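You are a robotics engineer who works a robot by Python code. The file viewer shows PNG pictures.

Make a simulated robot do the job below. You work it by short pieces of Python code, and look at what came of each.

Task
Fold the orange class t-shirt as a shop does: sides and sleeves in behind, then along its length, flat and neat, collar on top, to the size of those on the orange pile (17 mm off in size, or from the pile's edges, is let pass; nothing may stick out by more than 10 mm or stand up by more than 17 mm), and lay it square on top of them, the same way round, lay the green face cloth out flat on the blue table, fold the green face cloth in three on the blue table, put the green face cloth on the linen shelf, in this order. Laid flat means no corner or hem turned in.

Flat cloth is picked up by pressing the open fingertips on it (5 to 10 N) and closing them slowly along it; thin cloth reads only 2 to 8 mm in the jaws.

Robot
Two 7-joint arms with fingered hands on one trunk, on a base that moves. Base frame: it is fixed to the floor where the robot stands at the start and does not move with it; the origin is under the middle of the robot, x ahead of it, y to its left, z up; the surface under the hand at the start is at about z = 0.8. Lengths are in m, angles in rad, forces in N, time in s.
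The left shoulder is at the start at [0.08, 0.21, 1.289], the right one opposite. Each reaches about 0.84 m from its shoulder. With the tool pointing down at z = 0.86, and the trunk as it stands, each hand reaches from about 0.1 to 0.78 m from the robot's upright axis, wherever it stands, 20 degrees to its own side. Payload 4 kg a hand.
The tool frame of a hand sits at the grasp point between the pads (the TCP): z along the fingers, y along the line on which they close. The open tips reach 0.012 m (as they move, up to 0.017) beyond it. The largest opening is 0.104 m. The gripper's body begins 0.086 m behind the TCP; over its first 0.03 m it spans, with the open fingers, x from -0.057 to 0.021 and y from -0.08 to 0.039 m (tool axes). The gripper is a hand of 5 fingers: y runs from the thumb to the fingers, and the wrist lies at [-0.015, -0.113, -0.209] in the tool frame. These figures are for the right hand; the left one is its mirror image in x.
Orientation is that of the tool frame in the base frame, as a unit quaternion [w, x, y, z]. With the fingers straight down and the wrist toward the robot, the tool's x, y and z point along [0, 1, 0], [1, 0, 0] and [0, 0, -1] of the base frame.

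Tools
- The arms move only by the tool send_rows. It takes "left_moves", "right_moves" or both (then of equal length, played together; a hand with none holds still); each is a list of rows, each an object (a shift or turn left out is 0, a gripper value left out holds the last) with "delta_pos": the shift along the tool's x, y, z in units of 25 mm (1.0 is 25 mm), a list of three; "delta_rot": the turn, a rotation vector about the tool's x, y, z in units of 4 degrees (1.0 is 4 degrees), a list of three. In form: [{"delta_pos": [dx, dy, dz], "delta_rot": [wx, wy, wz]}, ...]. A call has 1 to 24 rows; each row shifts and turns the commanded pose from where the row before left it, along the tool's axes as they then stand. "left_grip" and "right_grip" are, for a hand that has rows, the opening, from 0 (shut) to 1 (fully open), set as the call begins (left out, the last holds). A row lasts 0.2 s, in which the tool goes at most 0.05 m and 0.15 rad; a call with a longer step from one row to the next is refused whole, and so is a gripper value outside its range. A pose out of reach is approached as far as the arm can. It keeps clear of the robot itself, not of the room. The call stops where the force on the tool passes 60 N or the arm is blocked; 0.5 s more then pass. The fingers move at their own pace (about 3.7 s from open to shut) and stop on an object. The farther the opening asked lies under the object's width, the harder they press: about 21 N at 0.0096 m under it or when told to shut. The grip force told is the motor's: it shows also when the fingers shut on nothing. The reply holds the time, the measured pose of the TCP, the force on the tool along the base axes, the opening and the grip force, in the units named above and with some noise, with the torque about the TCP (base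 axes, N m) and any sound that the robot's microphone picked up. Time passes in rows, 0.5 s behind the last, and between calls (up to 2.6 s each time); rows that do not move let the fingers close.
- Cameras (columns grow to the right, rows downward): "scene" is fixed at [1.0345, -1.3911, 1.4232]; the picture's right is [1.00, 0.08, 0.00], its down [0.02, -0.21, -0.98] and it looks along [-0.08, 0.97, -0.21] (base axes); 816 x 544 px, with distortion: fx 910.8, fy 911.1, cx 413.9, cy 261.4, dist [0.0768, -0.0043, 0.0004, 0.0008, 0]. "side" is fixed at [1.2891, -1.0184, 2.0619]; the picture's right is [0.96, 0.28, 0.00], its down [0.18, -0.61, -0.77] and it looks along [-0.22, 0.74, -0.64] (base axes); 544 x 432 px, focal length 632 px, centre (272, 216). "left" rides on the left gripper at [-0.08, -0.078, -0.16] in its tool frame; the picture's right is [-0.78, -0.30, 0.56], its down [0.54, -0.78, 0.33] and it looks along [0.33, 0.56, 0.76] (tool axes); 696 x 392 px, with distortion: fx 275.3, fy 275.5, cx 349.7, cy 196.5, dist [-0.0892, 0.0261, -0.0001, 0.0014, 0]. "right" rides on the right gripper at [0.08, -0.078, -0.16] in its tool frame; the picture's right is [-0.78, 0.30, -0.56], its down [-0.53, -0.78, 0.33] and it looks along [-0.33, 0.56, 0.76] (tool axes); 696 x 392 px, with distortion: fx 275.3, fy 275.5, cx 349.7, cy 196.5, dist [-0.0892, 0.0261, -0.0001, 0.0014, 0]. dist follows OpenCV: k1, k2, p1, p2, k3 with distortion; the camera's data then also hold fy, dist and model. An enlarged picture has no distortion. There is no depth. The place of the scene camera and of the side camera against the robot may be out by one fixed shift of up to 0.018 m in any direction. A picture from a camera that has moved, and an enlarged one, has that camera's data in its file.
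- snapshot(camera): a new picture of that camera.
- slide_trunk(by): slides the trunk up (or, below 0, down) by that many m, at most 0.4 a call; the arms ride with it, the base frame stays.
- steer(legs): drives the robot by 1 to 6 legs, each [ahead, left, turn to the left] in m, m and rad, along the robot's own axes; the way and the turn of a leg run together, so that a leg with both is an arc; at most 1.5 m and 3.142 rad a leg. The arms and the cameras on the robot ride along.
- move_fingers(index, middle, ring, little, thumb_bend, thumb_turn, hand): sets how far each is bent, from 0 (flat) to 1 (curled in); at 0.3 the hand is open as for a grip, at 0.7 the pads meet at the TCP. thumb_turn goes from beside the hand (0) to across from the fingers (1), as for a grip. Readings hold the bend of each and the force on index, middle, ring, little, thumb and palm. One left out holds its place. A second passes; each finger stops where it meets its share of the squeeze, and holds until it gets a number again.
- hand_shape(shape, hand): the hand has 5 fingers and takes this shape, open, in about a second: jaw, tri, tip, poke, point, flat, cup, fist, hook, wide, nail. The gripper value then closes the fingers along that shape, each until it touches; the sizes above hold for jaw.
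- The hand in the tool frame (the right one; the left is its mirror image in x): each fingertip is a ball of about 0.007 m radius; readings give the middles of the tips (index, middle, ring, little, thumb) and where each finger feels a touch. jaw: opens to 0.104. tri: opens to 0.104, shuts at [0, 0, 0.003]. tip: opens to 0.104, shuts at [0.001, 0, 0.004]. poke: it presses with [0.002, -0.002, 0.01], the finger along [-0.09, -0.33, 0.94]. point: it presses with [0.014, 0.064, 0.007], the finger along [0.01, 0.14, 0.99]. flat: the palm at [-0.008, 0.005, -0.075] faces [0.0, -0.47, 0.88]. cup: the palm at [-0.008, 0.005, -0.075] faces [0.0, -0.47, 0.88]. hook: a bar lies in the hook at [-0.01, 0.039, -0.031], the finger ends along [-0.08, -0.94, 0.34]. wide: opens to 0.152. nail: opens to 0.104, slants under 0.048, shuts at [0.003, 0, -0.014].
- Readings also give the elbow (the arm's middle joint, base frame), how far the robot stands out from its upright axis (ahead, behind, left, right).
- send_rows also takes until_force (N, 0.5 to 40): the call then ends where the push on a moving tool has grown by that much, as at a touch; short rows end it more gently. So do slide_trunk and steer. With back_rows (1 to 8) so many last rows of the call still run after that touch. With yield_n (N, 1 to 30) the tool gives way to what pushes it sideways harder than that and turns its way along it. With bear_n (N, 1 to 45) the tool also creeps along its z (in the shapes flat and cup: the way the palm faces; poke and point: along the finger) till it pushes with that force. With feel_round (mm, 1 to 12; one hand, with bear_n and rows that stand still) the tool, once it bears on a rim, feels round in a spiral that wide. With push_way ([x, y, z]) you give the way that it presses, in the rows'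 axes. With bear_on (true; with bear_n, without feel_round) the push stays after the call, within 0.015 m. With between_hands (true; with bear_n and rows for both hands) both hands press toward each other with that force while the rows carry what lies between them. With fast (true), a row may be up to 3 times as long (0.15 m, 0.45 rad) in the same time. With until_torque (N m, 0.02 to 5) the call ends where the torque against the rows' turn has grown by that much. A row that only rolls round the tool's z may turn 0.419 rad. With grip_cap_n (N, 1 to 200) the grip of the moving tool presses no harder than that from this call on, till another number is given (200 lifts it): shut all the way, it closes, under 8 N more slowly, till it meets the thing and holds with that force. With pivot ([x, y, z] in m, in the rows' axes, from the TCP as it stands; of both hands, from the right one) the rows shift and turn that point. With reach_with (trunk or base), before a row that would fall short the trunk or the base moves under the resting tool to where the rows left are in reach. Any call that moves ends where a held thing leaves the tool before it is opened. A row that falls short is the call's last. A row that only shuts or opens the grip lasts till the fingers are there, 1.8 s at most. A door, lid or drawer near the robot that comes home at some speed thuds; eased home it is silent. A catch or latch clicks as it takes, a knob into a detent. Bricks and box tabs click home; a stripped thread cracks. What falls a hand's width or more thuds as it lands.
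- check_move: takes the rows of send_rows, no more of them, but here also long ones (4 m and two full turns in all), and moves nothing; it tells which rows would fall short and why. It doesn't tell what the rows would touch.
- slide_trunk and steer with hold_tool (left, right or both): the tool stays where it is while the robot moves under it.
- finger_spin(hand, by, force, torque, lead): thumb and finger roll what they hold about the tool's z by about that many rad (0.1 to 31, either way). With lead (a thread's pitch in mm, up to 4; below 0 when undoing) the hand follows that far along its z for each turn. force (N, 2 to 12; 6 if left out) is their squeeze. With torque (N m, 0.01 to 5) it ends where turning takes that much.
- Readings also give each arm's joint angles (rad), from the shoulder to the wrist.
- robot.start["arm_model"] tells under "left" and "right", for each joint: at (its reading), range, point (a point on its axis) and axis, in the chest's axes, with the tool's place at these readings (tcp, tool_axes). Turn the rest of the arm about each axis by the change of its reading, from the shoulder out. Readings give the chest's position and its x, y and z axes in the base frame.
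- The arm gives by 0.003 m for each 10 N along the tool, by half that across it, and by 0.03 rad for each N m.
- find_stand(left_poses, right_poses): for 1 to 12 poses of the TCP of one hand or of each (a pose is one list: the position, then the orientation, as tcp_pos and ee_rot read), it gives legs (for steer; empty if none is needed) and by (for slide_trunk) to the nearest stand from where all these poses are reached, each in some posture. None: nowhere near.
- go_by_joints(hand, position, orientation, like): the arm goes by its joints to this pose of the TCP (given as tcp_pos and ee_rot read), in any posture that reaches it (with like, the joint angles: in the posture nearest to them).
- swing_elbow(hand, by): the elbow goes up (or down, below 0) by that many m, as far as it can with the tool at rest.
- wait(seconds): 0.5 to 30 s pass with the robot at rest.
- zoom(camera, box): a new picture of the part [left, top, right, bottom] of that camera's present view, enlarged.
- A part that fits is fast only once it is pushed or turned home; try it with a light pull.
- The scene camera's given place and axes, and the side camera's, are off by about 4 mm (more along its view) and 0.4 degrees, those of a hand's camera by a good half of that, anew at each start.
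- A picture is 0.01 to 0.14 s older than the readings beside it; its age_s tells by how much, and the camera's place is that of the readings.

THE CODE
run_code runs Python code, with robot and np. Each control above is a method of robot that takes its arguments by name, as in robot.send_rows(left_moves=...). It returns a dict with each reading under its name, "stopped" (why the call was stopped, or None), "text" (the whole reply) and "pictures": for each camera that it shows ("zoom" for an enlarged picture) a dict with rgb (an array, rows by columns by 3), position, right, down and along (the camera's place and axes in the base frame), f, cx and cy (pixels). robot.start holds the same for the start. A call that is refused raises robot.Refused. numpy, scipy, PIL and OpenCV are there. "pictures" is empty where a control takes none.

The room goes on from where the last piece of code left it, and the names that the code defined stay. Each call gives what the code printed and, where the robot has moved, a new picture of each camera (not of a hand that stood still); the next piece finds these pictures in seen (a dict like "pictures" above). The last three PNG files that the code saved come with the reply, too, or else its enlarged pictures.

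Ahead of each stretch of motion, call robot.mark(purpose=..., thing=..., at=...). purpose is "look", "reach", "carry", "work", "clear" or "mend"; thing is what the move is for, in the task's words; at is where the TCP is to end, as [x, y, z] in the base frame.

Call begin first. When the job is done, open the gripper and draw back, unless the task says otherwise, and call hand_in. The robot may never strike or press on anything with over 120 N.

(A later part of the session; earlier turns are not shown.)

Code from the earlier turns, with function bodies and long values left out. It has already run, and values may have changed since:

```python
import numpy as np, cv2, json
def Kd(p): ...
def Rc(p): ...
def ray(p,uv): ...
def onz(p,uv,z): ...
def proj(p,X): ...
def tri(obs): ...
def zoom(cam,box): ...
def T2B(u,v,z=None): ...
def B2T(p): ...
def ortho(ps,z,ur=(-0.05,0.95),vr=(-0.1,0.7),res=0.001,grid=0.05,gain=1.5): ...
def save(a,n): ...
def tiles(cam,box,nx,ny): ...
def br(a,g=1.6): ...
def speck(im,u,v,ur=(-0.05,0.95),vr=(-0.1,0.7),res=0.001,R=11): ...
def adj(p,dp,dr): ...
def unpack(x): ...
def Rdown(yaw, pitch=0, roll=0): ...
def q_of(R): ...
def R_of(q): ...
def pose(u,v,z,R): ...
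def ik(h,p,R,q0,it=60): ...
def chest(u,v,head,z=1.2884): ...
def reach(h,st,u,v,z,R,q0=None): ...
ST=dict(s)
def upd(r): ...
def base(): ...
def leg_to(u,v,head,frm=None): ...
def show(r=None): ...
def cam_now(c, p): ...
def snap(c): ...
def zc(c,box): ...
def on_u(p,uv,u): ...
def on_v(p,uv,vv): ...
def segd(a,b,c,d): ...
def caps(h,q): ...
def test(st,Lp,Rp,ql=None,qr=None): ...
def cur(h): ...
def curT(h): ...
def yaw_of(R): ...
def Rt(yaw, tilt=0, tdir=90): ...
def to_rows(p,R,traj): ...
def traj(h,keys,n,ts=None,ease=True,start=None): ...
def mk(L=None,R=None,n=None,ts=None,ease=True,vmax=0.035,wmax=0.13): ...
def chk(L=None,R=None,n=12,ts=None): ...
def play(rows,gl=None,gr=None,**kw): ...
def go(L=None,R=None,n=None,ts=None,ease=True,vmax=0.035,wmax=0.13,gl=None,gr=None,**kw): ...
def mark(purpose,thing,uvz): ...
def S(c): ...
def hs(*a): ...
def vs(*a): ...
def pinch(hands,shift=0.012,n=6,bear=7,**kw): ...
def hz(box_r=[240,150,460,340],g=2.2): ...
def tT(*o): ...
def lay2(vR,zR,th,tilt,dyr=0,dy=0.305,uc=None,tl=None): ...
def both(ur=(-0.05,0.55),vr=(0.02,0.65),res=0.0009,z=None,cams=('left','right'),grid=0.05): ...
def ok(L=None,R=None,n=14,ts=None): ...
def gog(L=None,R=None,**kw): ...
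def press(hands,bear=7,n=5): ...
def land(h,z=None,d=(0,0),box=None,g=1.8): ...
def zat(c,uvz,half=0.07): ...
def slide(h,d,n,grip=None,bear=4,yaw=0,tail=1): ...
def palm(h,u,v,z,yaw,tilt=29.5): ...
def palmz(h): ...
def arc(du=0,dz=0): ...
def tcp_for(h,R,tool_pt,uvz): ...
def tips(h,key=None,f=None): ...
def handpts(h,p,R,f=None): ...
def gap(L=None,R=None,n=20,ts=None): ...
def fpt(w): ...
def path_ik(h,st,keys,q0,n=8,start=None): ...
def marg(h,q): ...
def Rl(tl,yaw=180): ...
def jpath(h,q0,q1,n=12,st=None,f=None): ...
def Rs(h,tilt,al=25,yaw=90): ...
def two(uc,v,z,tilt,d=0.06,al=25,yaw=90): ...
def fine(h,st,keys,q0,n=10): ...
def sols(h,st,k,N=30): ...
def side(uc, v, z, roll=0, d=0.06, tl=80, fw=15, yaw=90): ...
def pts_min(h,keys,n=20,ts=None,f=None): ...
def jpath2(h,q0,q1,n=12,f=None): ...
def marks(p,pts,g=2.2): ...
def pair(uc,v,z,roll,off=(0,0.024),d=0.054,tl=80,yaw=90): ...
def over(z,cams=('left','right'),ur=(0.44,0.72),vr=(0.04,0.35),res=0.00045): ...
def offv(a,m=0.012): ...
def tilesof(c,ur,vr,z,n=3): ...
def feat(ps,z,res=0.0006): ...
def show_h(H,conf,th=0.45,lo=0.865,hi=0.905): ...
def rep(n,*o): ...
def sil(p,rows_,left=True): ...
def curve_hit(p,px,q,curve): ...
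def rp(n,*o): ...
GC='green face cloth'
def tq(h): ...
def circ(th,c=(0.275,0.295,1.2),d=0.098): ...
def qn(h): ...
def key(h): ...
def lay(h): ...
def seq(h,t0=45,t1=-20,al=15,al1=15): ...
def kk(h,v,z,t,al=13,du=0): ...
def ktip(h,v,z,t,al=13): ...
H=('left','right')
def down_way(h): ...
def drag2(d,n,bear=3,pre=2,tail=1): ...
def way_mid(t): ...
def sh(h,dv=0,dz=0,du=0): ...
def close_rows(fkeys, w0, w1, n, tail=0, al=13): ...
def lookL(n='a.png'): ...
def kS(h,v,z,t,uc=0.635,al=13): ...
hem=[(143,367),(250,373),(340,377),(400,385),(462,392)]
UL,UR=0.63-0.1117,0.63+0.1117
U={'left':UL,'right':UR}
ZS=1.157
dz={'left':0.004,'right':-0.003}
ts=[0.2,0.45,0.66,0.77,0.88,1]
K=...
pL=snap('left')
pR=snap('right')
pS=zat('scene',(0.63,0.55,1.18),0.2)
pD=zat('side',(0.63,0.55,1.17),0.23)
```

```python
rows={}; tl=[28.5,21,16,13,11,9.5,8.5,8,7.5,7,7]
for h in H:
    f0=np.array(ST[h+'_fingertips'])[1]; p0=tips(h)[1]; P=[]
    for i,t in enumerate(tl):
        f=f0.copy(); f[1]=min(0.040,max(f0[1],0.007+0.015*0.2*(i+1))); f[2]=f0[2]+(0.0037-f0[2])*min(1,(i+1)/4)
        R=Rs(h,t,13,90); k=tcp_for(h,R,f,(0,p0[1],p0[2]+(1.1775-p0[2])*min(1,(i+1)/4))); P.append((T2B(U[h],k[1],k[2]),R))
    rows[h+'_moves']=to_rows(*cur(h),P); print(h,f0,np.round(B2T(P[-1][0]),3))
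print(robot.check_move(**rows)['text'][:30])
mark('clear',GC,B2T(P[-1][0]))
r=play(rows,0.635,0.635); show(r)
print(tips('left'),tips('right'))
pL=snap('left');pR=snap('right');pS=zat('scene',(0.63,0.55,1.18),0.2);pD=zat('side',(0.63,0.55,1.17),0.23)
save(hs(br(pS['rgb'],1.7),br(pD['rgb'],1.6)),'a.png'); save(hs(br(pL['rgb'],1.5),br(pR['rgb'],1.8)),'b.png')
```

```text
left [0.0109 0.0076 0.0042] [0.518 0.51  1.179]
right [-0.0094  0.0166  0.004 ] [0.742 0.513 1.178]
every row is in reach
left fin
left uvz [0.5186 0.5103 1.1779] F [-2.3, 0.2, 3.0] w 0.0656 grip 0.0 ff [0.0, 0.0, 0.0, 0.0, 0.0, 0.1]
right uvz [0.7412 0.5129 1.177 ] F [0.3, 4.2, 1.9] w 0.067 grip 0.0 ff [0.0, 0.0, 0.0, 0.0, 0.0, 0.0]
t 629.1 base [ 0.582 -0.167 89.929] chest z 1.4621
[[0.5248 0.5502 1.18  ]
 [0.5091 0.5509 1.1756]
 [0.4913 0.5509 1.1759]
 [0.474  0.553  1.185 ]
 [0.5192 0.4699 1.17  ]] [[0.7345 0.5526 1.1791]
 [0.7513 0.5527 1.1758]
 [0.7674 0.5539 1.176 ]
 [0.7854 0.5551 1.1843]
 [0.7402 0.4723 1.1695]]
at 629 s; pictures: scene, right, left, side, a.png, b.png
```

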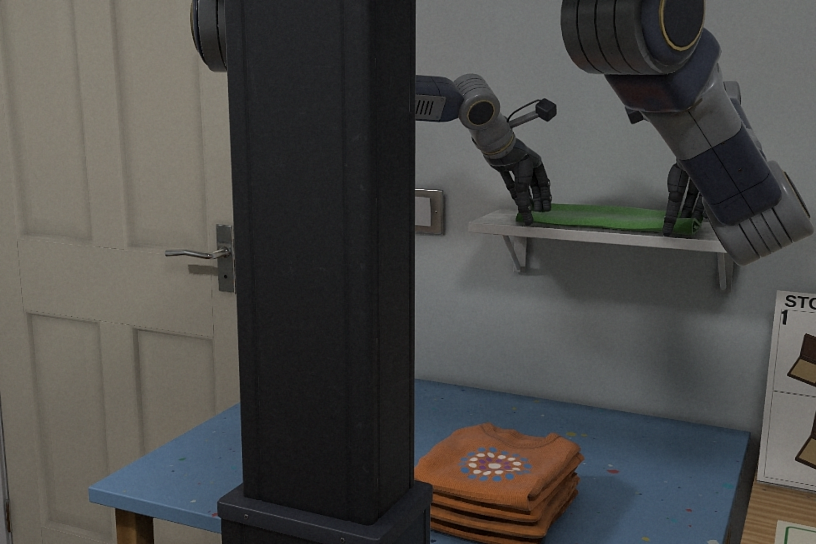

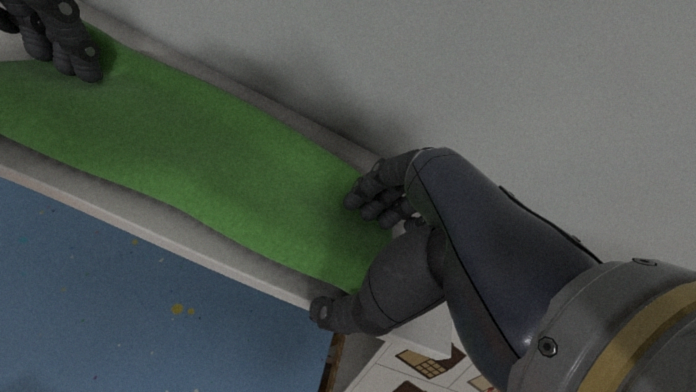

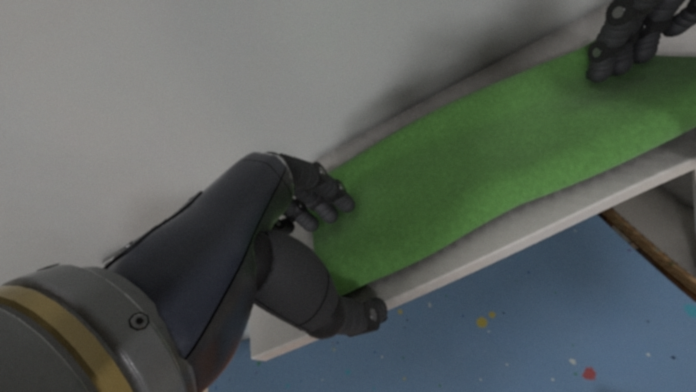

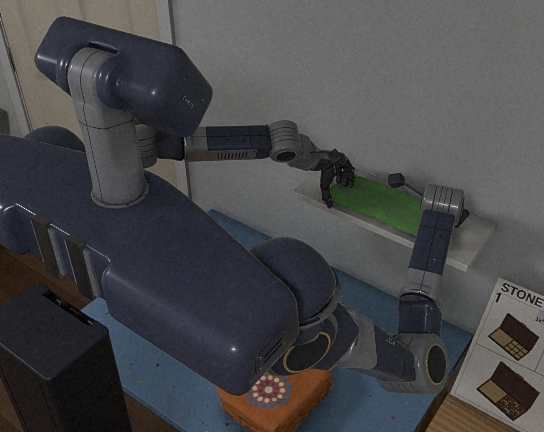

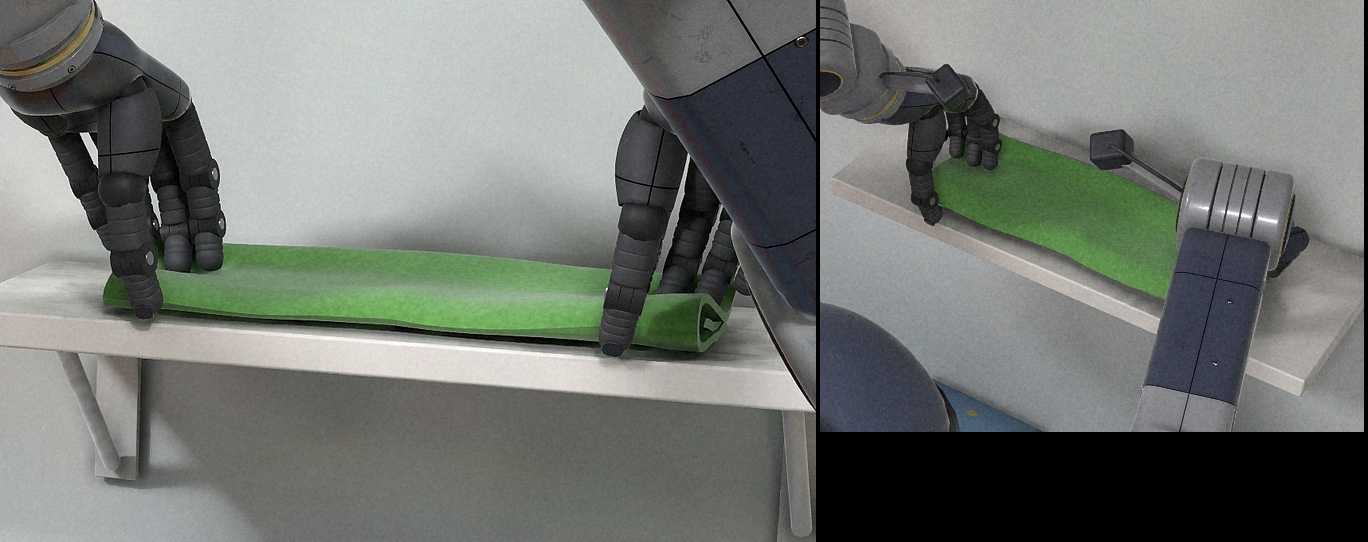

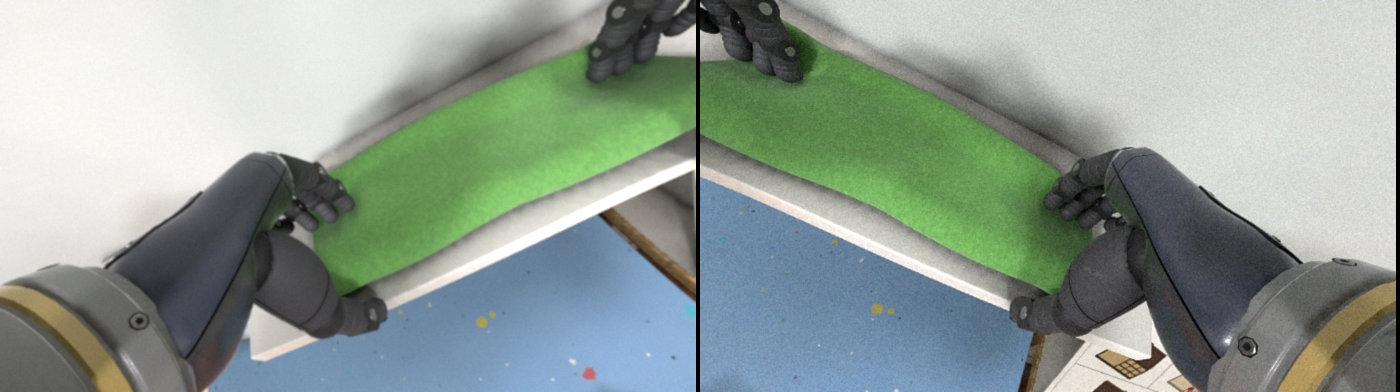

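```python
save(both((0.42,0.84),(0.44,0.68),cams=('left','right','side'),res=0.0009,z=ZS+0.012),'c.png')
pS=zat('scene',(0.775,0.54,1.17),0.06); save(br(pS['rgb'],1.9),'a.png')
```

```text
at 629 s; pictures: c.png, a.png
```

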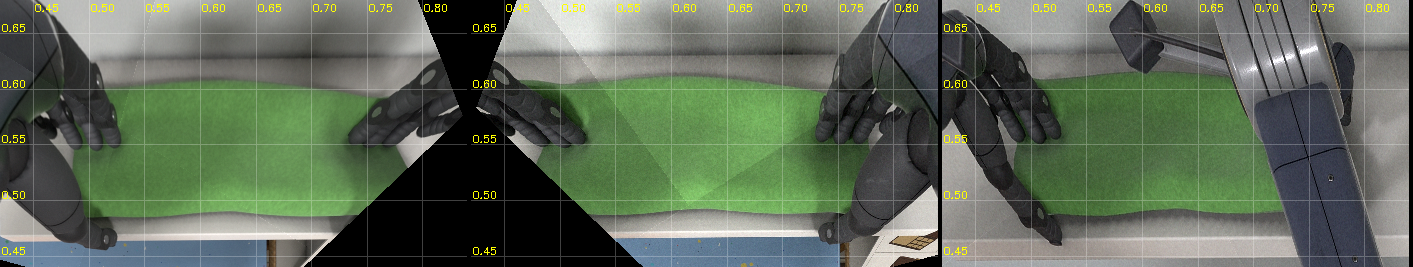

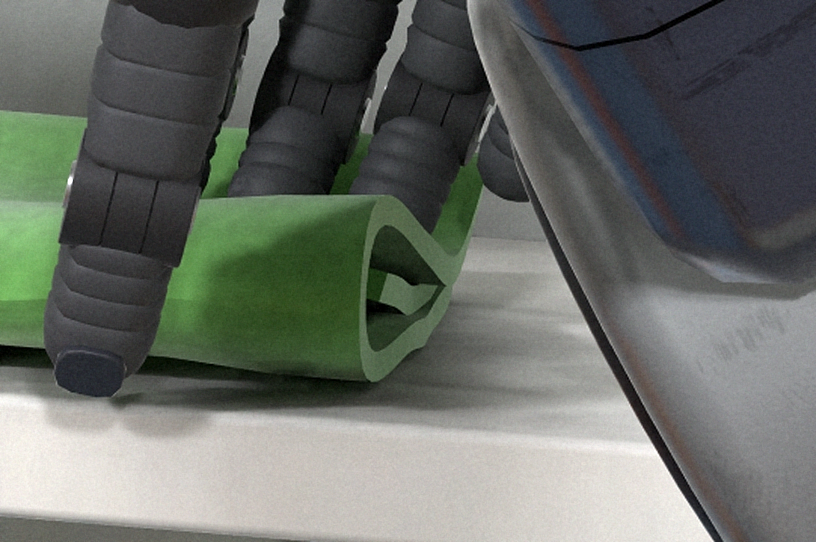

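```python
mark('work',GC,sh('right',0.007)[:3])
drag2({'left':(0,0.007),'right':(0,0.008)},3,bear=5,pre=2,tail=0)
K={h:[sh(h,-0.001,0.022),kk(h,0.50,1.255,4)] for h in H}
mark('clear',GC,K['right'][-1][:3])
gog(K['left'],K['right'],ts=[0.35,1],n=8)
save(both((0.42,0.84),(0.44,0.68),cams=('left','right','side'),res=0.0009,z=ZS+0.012),'c.png')
pS=zat('scene',(0.63,0.55,1.18),0.2);pD=zat('side',(0.63,0.55,1.17),0.23)
save(hs(br(pS['rgb'],1.7),br(pD['rgb'],1.6)),'a.png')
pS2=zat('scene',(0.775,0.55,1.17),0.06); save(br(pS2['rgb'],1.9),'b.png')
```

```text
left uvz [0.5186 0.5154 1.1771] F [-3.0, -1.1, 3.2] w 0.065 grip 0.0 ff [0.0, 0.1, 0.0, 0.1, 0.0, 0.0]
right uvz [0.7406 0.5202 1.1756] F [1.1, -0.5, 5.9] w 0.0664 grip 0.1 ff [0.0, 0.0, 0.0, 0.0, 0.0, 0.1]
t 630.7 base [ 0.582 -0.167 89.929] chest z 1.462
left uvz [0.5183 0.5018 1.2535] F [-0.1, -0.5, 0.5] w 0.0654 grip 0.1 ff [0.1, 0.1, 0.0, 0.0, 0.0, 0.0]
right uvz [0.7415 0.5008 1.2519] F [1.7, 1.7, -1.0] w 0.0669 grip 0.0 ff [0.0, 0.0, 0.1, 0.1, 0.0, 0.1]
t 632.8 base [ 0.582 -0.167 89.929] chest z 1.4623
at 633 s; pictures: scene, right, left, side, c.png, a.png, b.png
```

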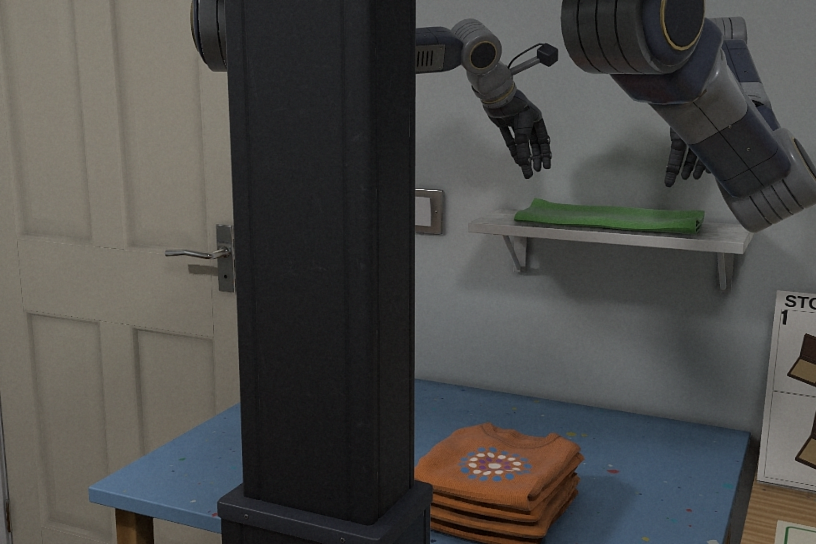

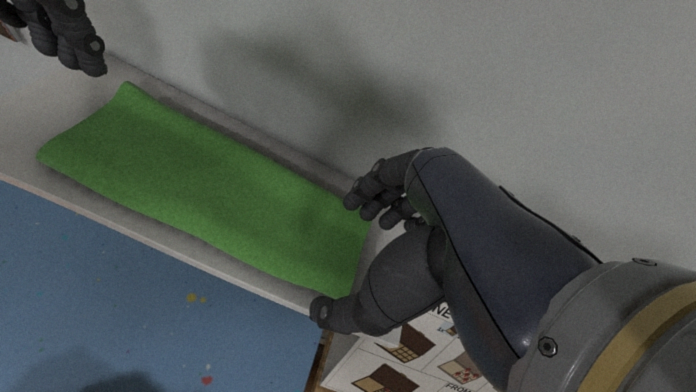

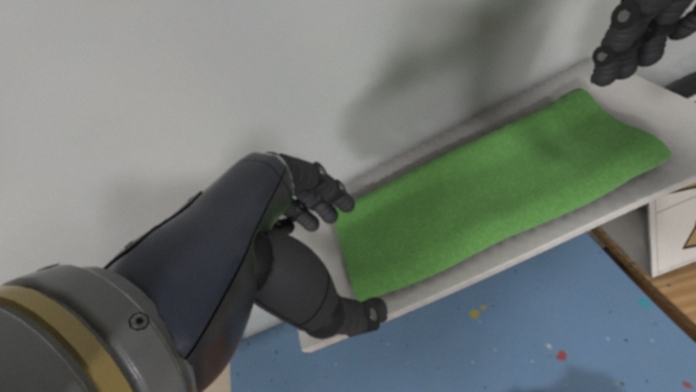

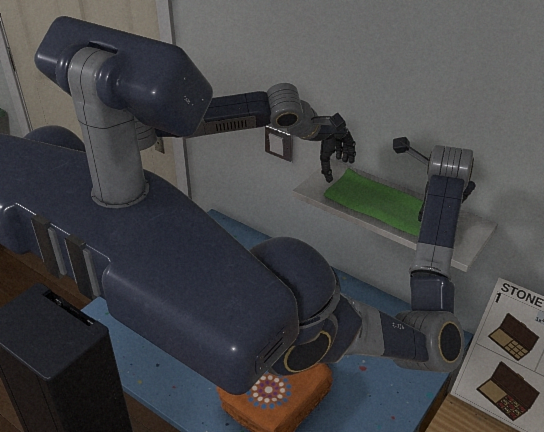

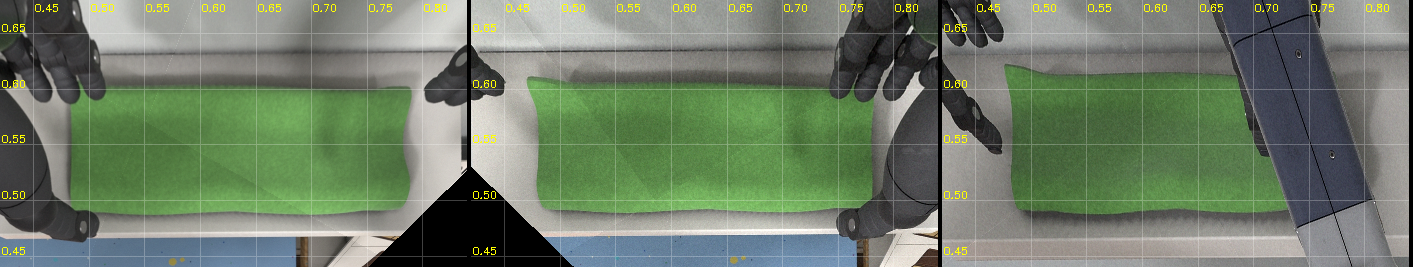

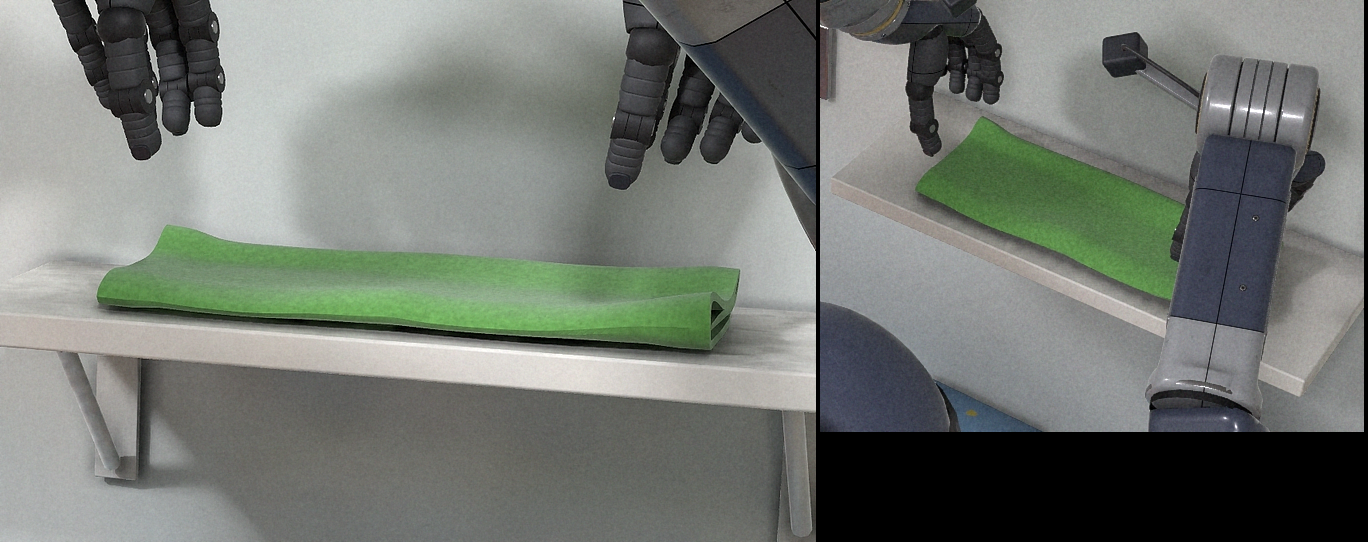

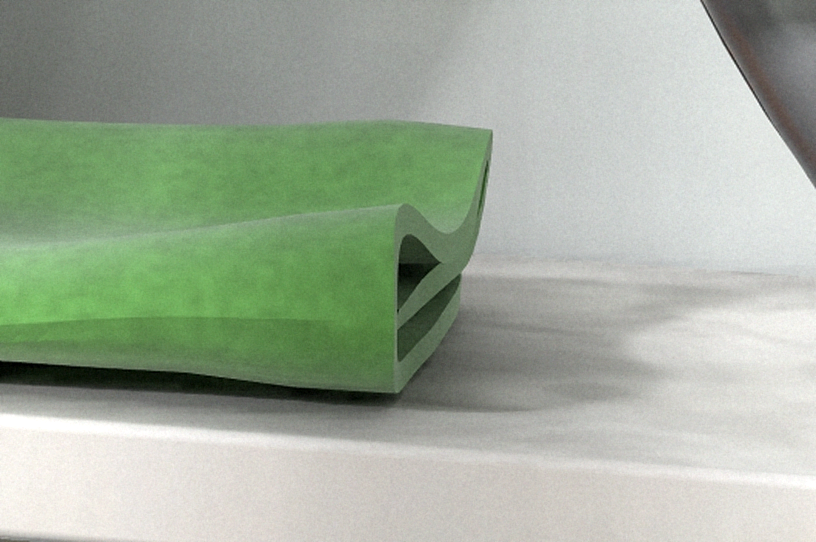

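```python
Q0=B2T(onz(pS2,(398,392),ZS+0.001)); print('near bottom',Q0)
for uu in(0.779,0.783):
  for n,px in[('near bottom',(398,392)),('near top',(402,205)),('dip',(447,232)),('far top',(492,130)),('far loop bottom',(470,262)),('bottom end',(460,300)),('bottom end top',(460,275))]:
    print(uu,n,np.round(on_u(pS2,px,uu)-[0,0,ZS],3))
for n,px in[('far left',(170,226)),('far 1/4',(260,246)),('far mid',(450,256)),('far 3/4',(620,268)),('far right',(738,269))]: print(n,np.round(on_v(pS,px,0.592)-[0,0,ZS],3))
a=zat('left',(0.77,0.56,1.17),0.075); b=zat('right',(0.495,0.56,1.17),0.075); c=zat('side',(0.495,0.56,1.17),0.07); d=zat('scene',(0.5,0.55,1.17),0.06)
save(hs(br(a['rgb'],1.9),br(b['rgb'],2.2)),'a.png'); save(hs(br(c['rgb'],2.0),br(d['rgb'],1.9)),'b.png')
```

```text
near bottom [0.7771 0.5226 1.158 ]
0.779 near bottom [0.779 0.509 0.003]
0.779 near top [0.779 0.501 0.031]
0.779 dip [0.779 0.548 0.02 ]
0.779 far top [0.779 0.589 0.03 ]
0.779 far loop bottom [0.779 0.575 0.012]
0.779 bottom end [0.779 0.567 0.008]
0.779 bottom end top [0.779 0.565 0.011]
0.783 near bottom [0.783 0.48  0.009]
0.783 near top [0.783 0.472 0.036]
0.783 dip [0.783 0.518 0.025]
0.783 far top [0.783 0.558 0.034]
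0.783 far loop bottom [0.783 0.544 0.017]
0.783 bottom end [0.783 0.536 0.013]
0.783 bottom end top [0.783 0.534 0.017]
far left [0.492 0.592 0.032]
far 1/4 [0.541 0.592 0.025]
far mid [0.639 0.592 0.026]
far 3/4 [0.722 0.592 0.026]
far right [0.778 0.592 0.029]
at 633 s; pictures: a.png, b.png
```

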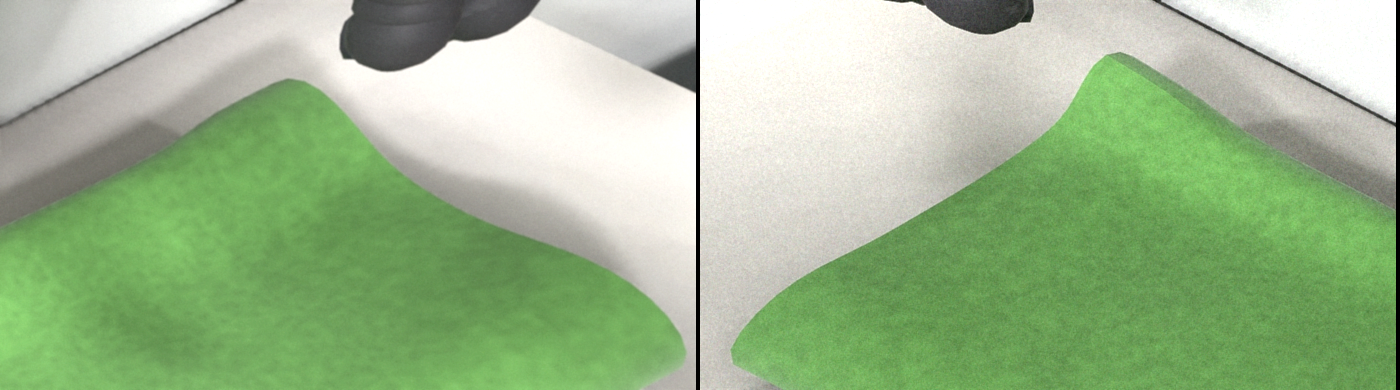

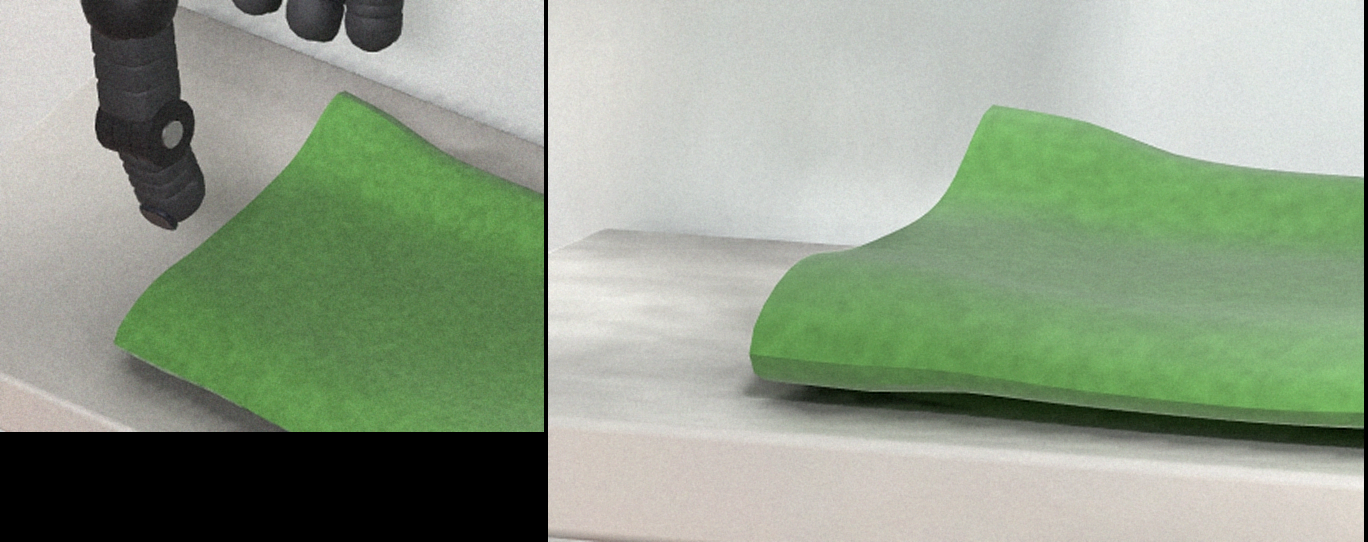

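```python
K={h:[kk(h,0.42,1.262,14),kk(h,0.30,1.24,26)] for h in H}
st=(*base(),ST['chest position'][2])
for h in H:
    Q,e,m,dq,el=fine(h,st,[key(h)]+K[h],qn(h),n=8); print(h,round(e,4),round(m,2),round(dq,2),np.round(el[-1],2))
mark('clear',GC,K['right'][-1][:3])
gog(K['left'],K['right'],gl=1.0,gr=1.0,vmax=0.03)
c=zat('side',(0.775,0.55,1.17),0.075); d=zat('side',(0.63,0.55,1.17),0.23)
save(hs(cv2.resize(br(c['rgb'],2.2),None,fx=1.4,fy=1.4),br(d['rgb'],1.7)),'a.png')
save(hs(br(zat('scene',(0.578,0.19,0.86),0.17)['rgb'],1.6),br(zat('side',(0.578,0.19,0.87),0.17)['rgb'],1.6)),'b.png')
```

```text
left 0.0 0.36 0.1 [0.16 0.09 1.35]
right 0.0003 0.31 0.15 [ 0.8  -0.11  1.16]
left uvz [0.5185 0.3    1.2399] F [0.2, 1.2, 0.9] w 0.0965 grip 0.0 ff [0.0, 0.0, 0.0, 0.0, 0.0, 0.0]
right uvz [0.7418 0.3005 1.2402] F [0.5, 2.5, -0.4] w 0.103 grip 0.0 ff [0.0, 0.0, 0.0, 0.1, 0.0, 0.1]
t 635.6 base [ 0.582 -0.167 89.929] chest z 1.4615
at 637 s; pictures: scene, right, left, side, a.png, b.png
```

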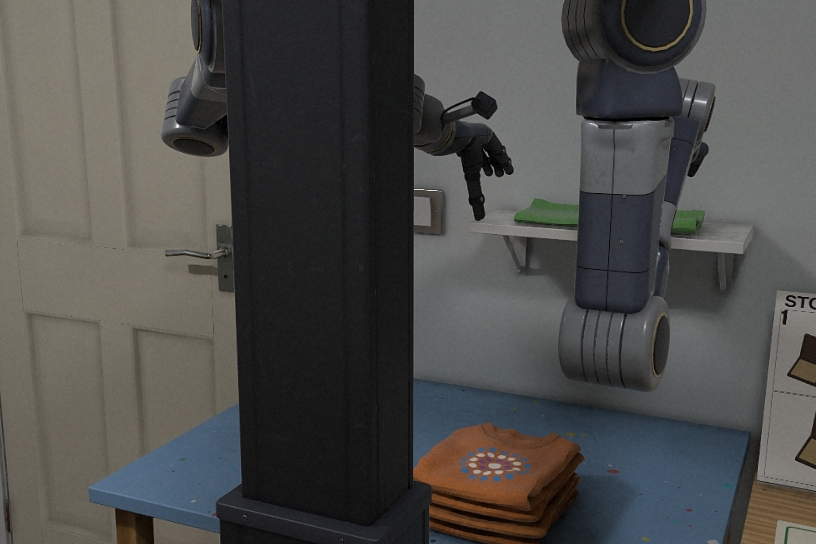

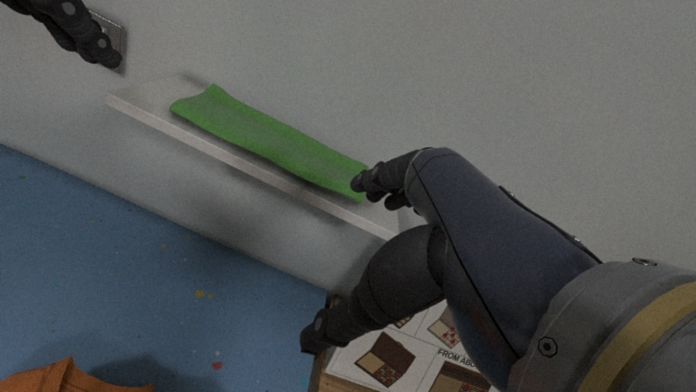

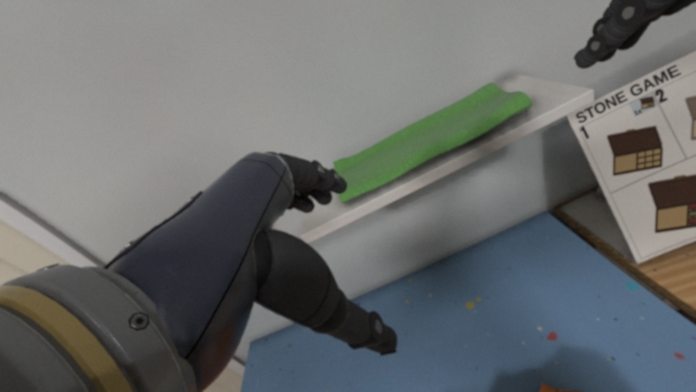

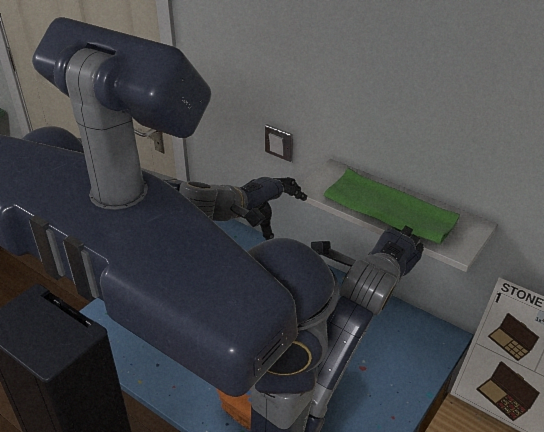

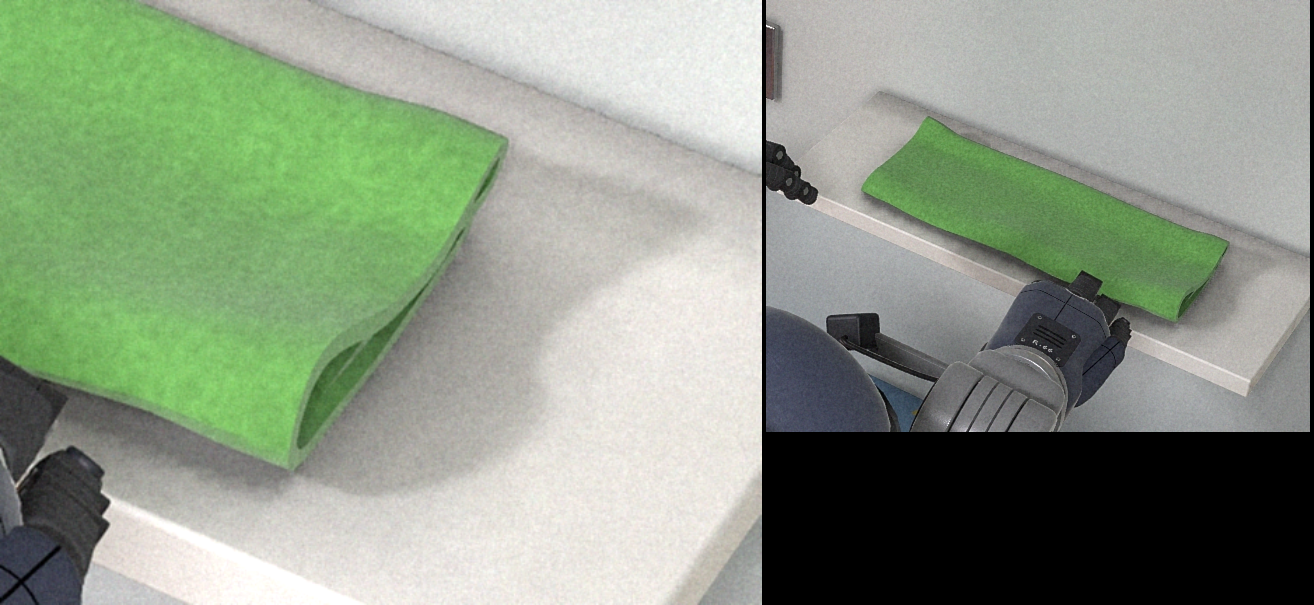

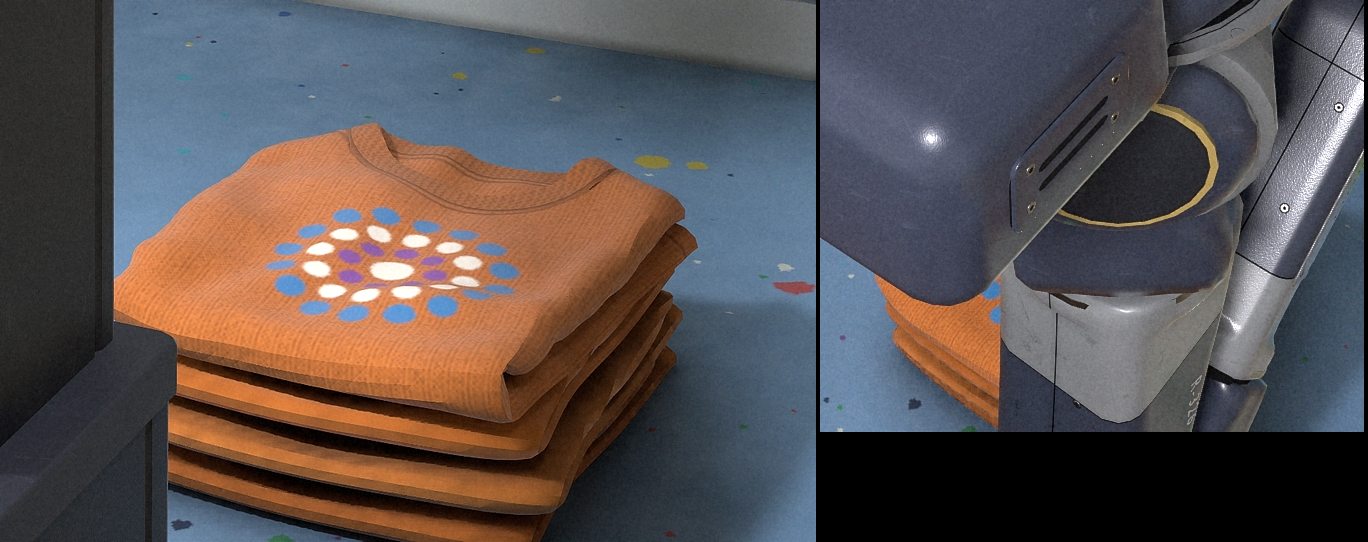

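```python
s_=1/1.4
for n,px,z in[('near crease',(292,468),0.006),('bottom end',(464,236),0.002),('bottom end',(464,236),0.006),('far loop top',(505,140),0.028),('far loop low',(485,200),0.012)]:
    print(n,z,np.round(B2T(onz(c,(px[0]*s_,px[1]*s_),ZS+z)),3))
e=zat('side',(0.778,0.575,1.168),0.035); save(cv2.resize(br(e['rgb'],2.5),None,fx=1.6,fy=1.6,interpolation=cv2.INTER_CUBIC),'a.png')
```

```text
near crease 0.006 [0.779 0.503 1.163]
bottom end 0.002 [0.775 0.594 1.159]
bottom end 0.006 [0.776 0.589 1.163]
far loop top 0.028 [0.778 0.595 1.185]
far loop low 0.012 [0.777 0.595 1.169]
at 639 s; pictures: a.png
```

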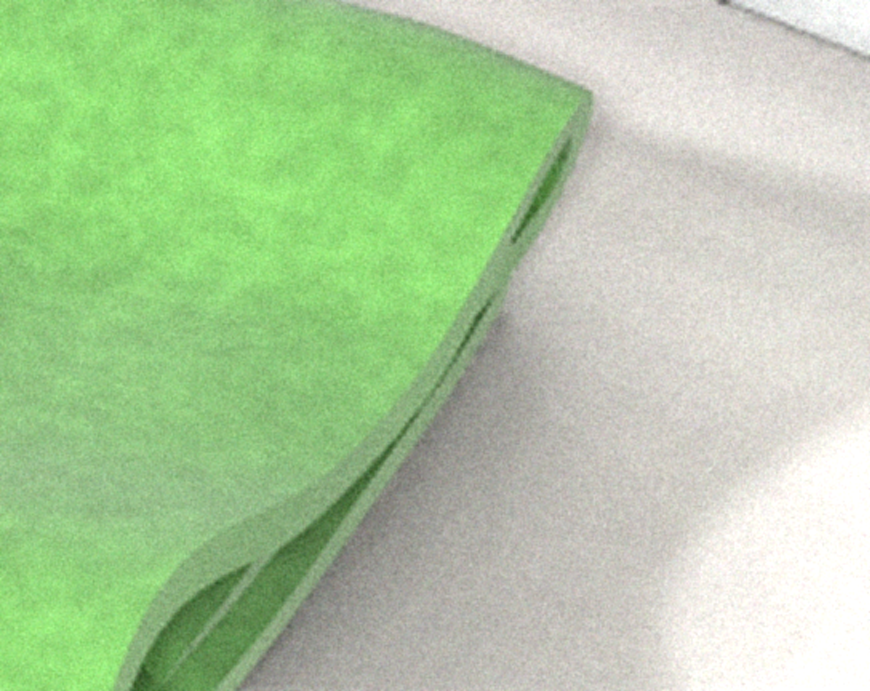

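Request:
hand_in()

```text
Handed in.
```

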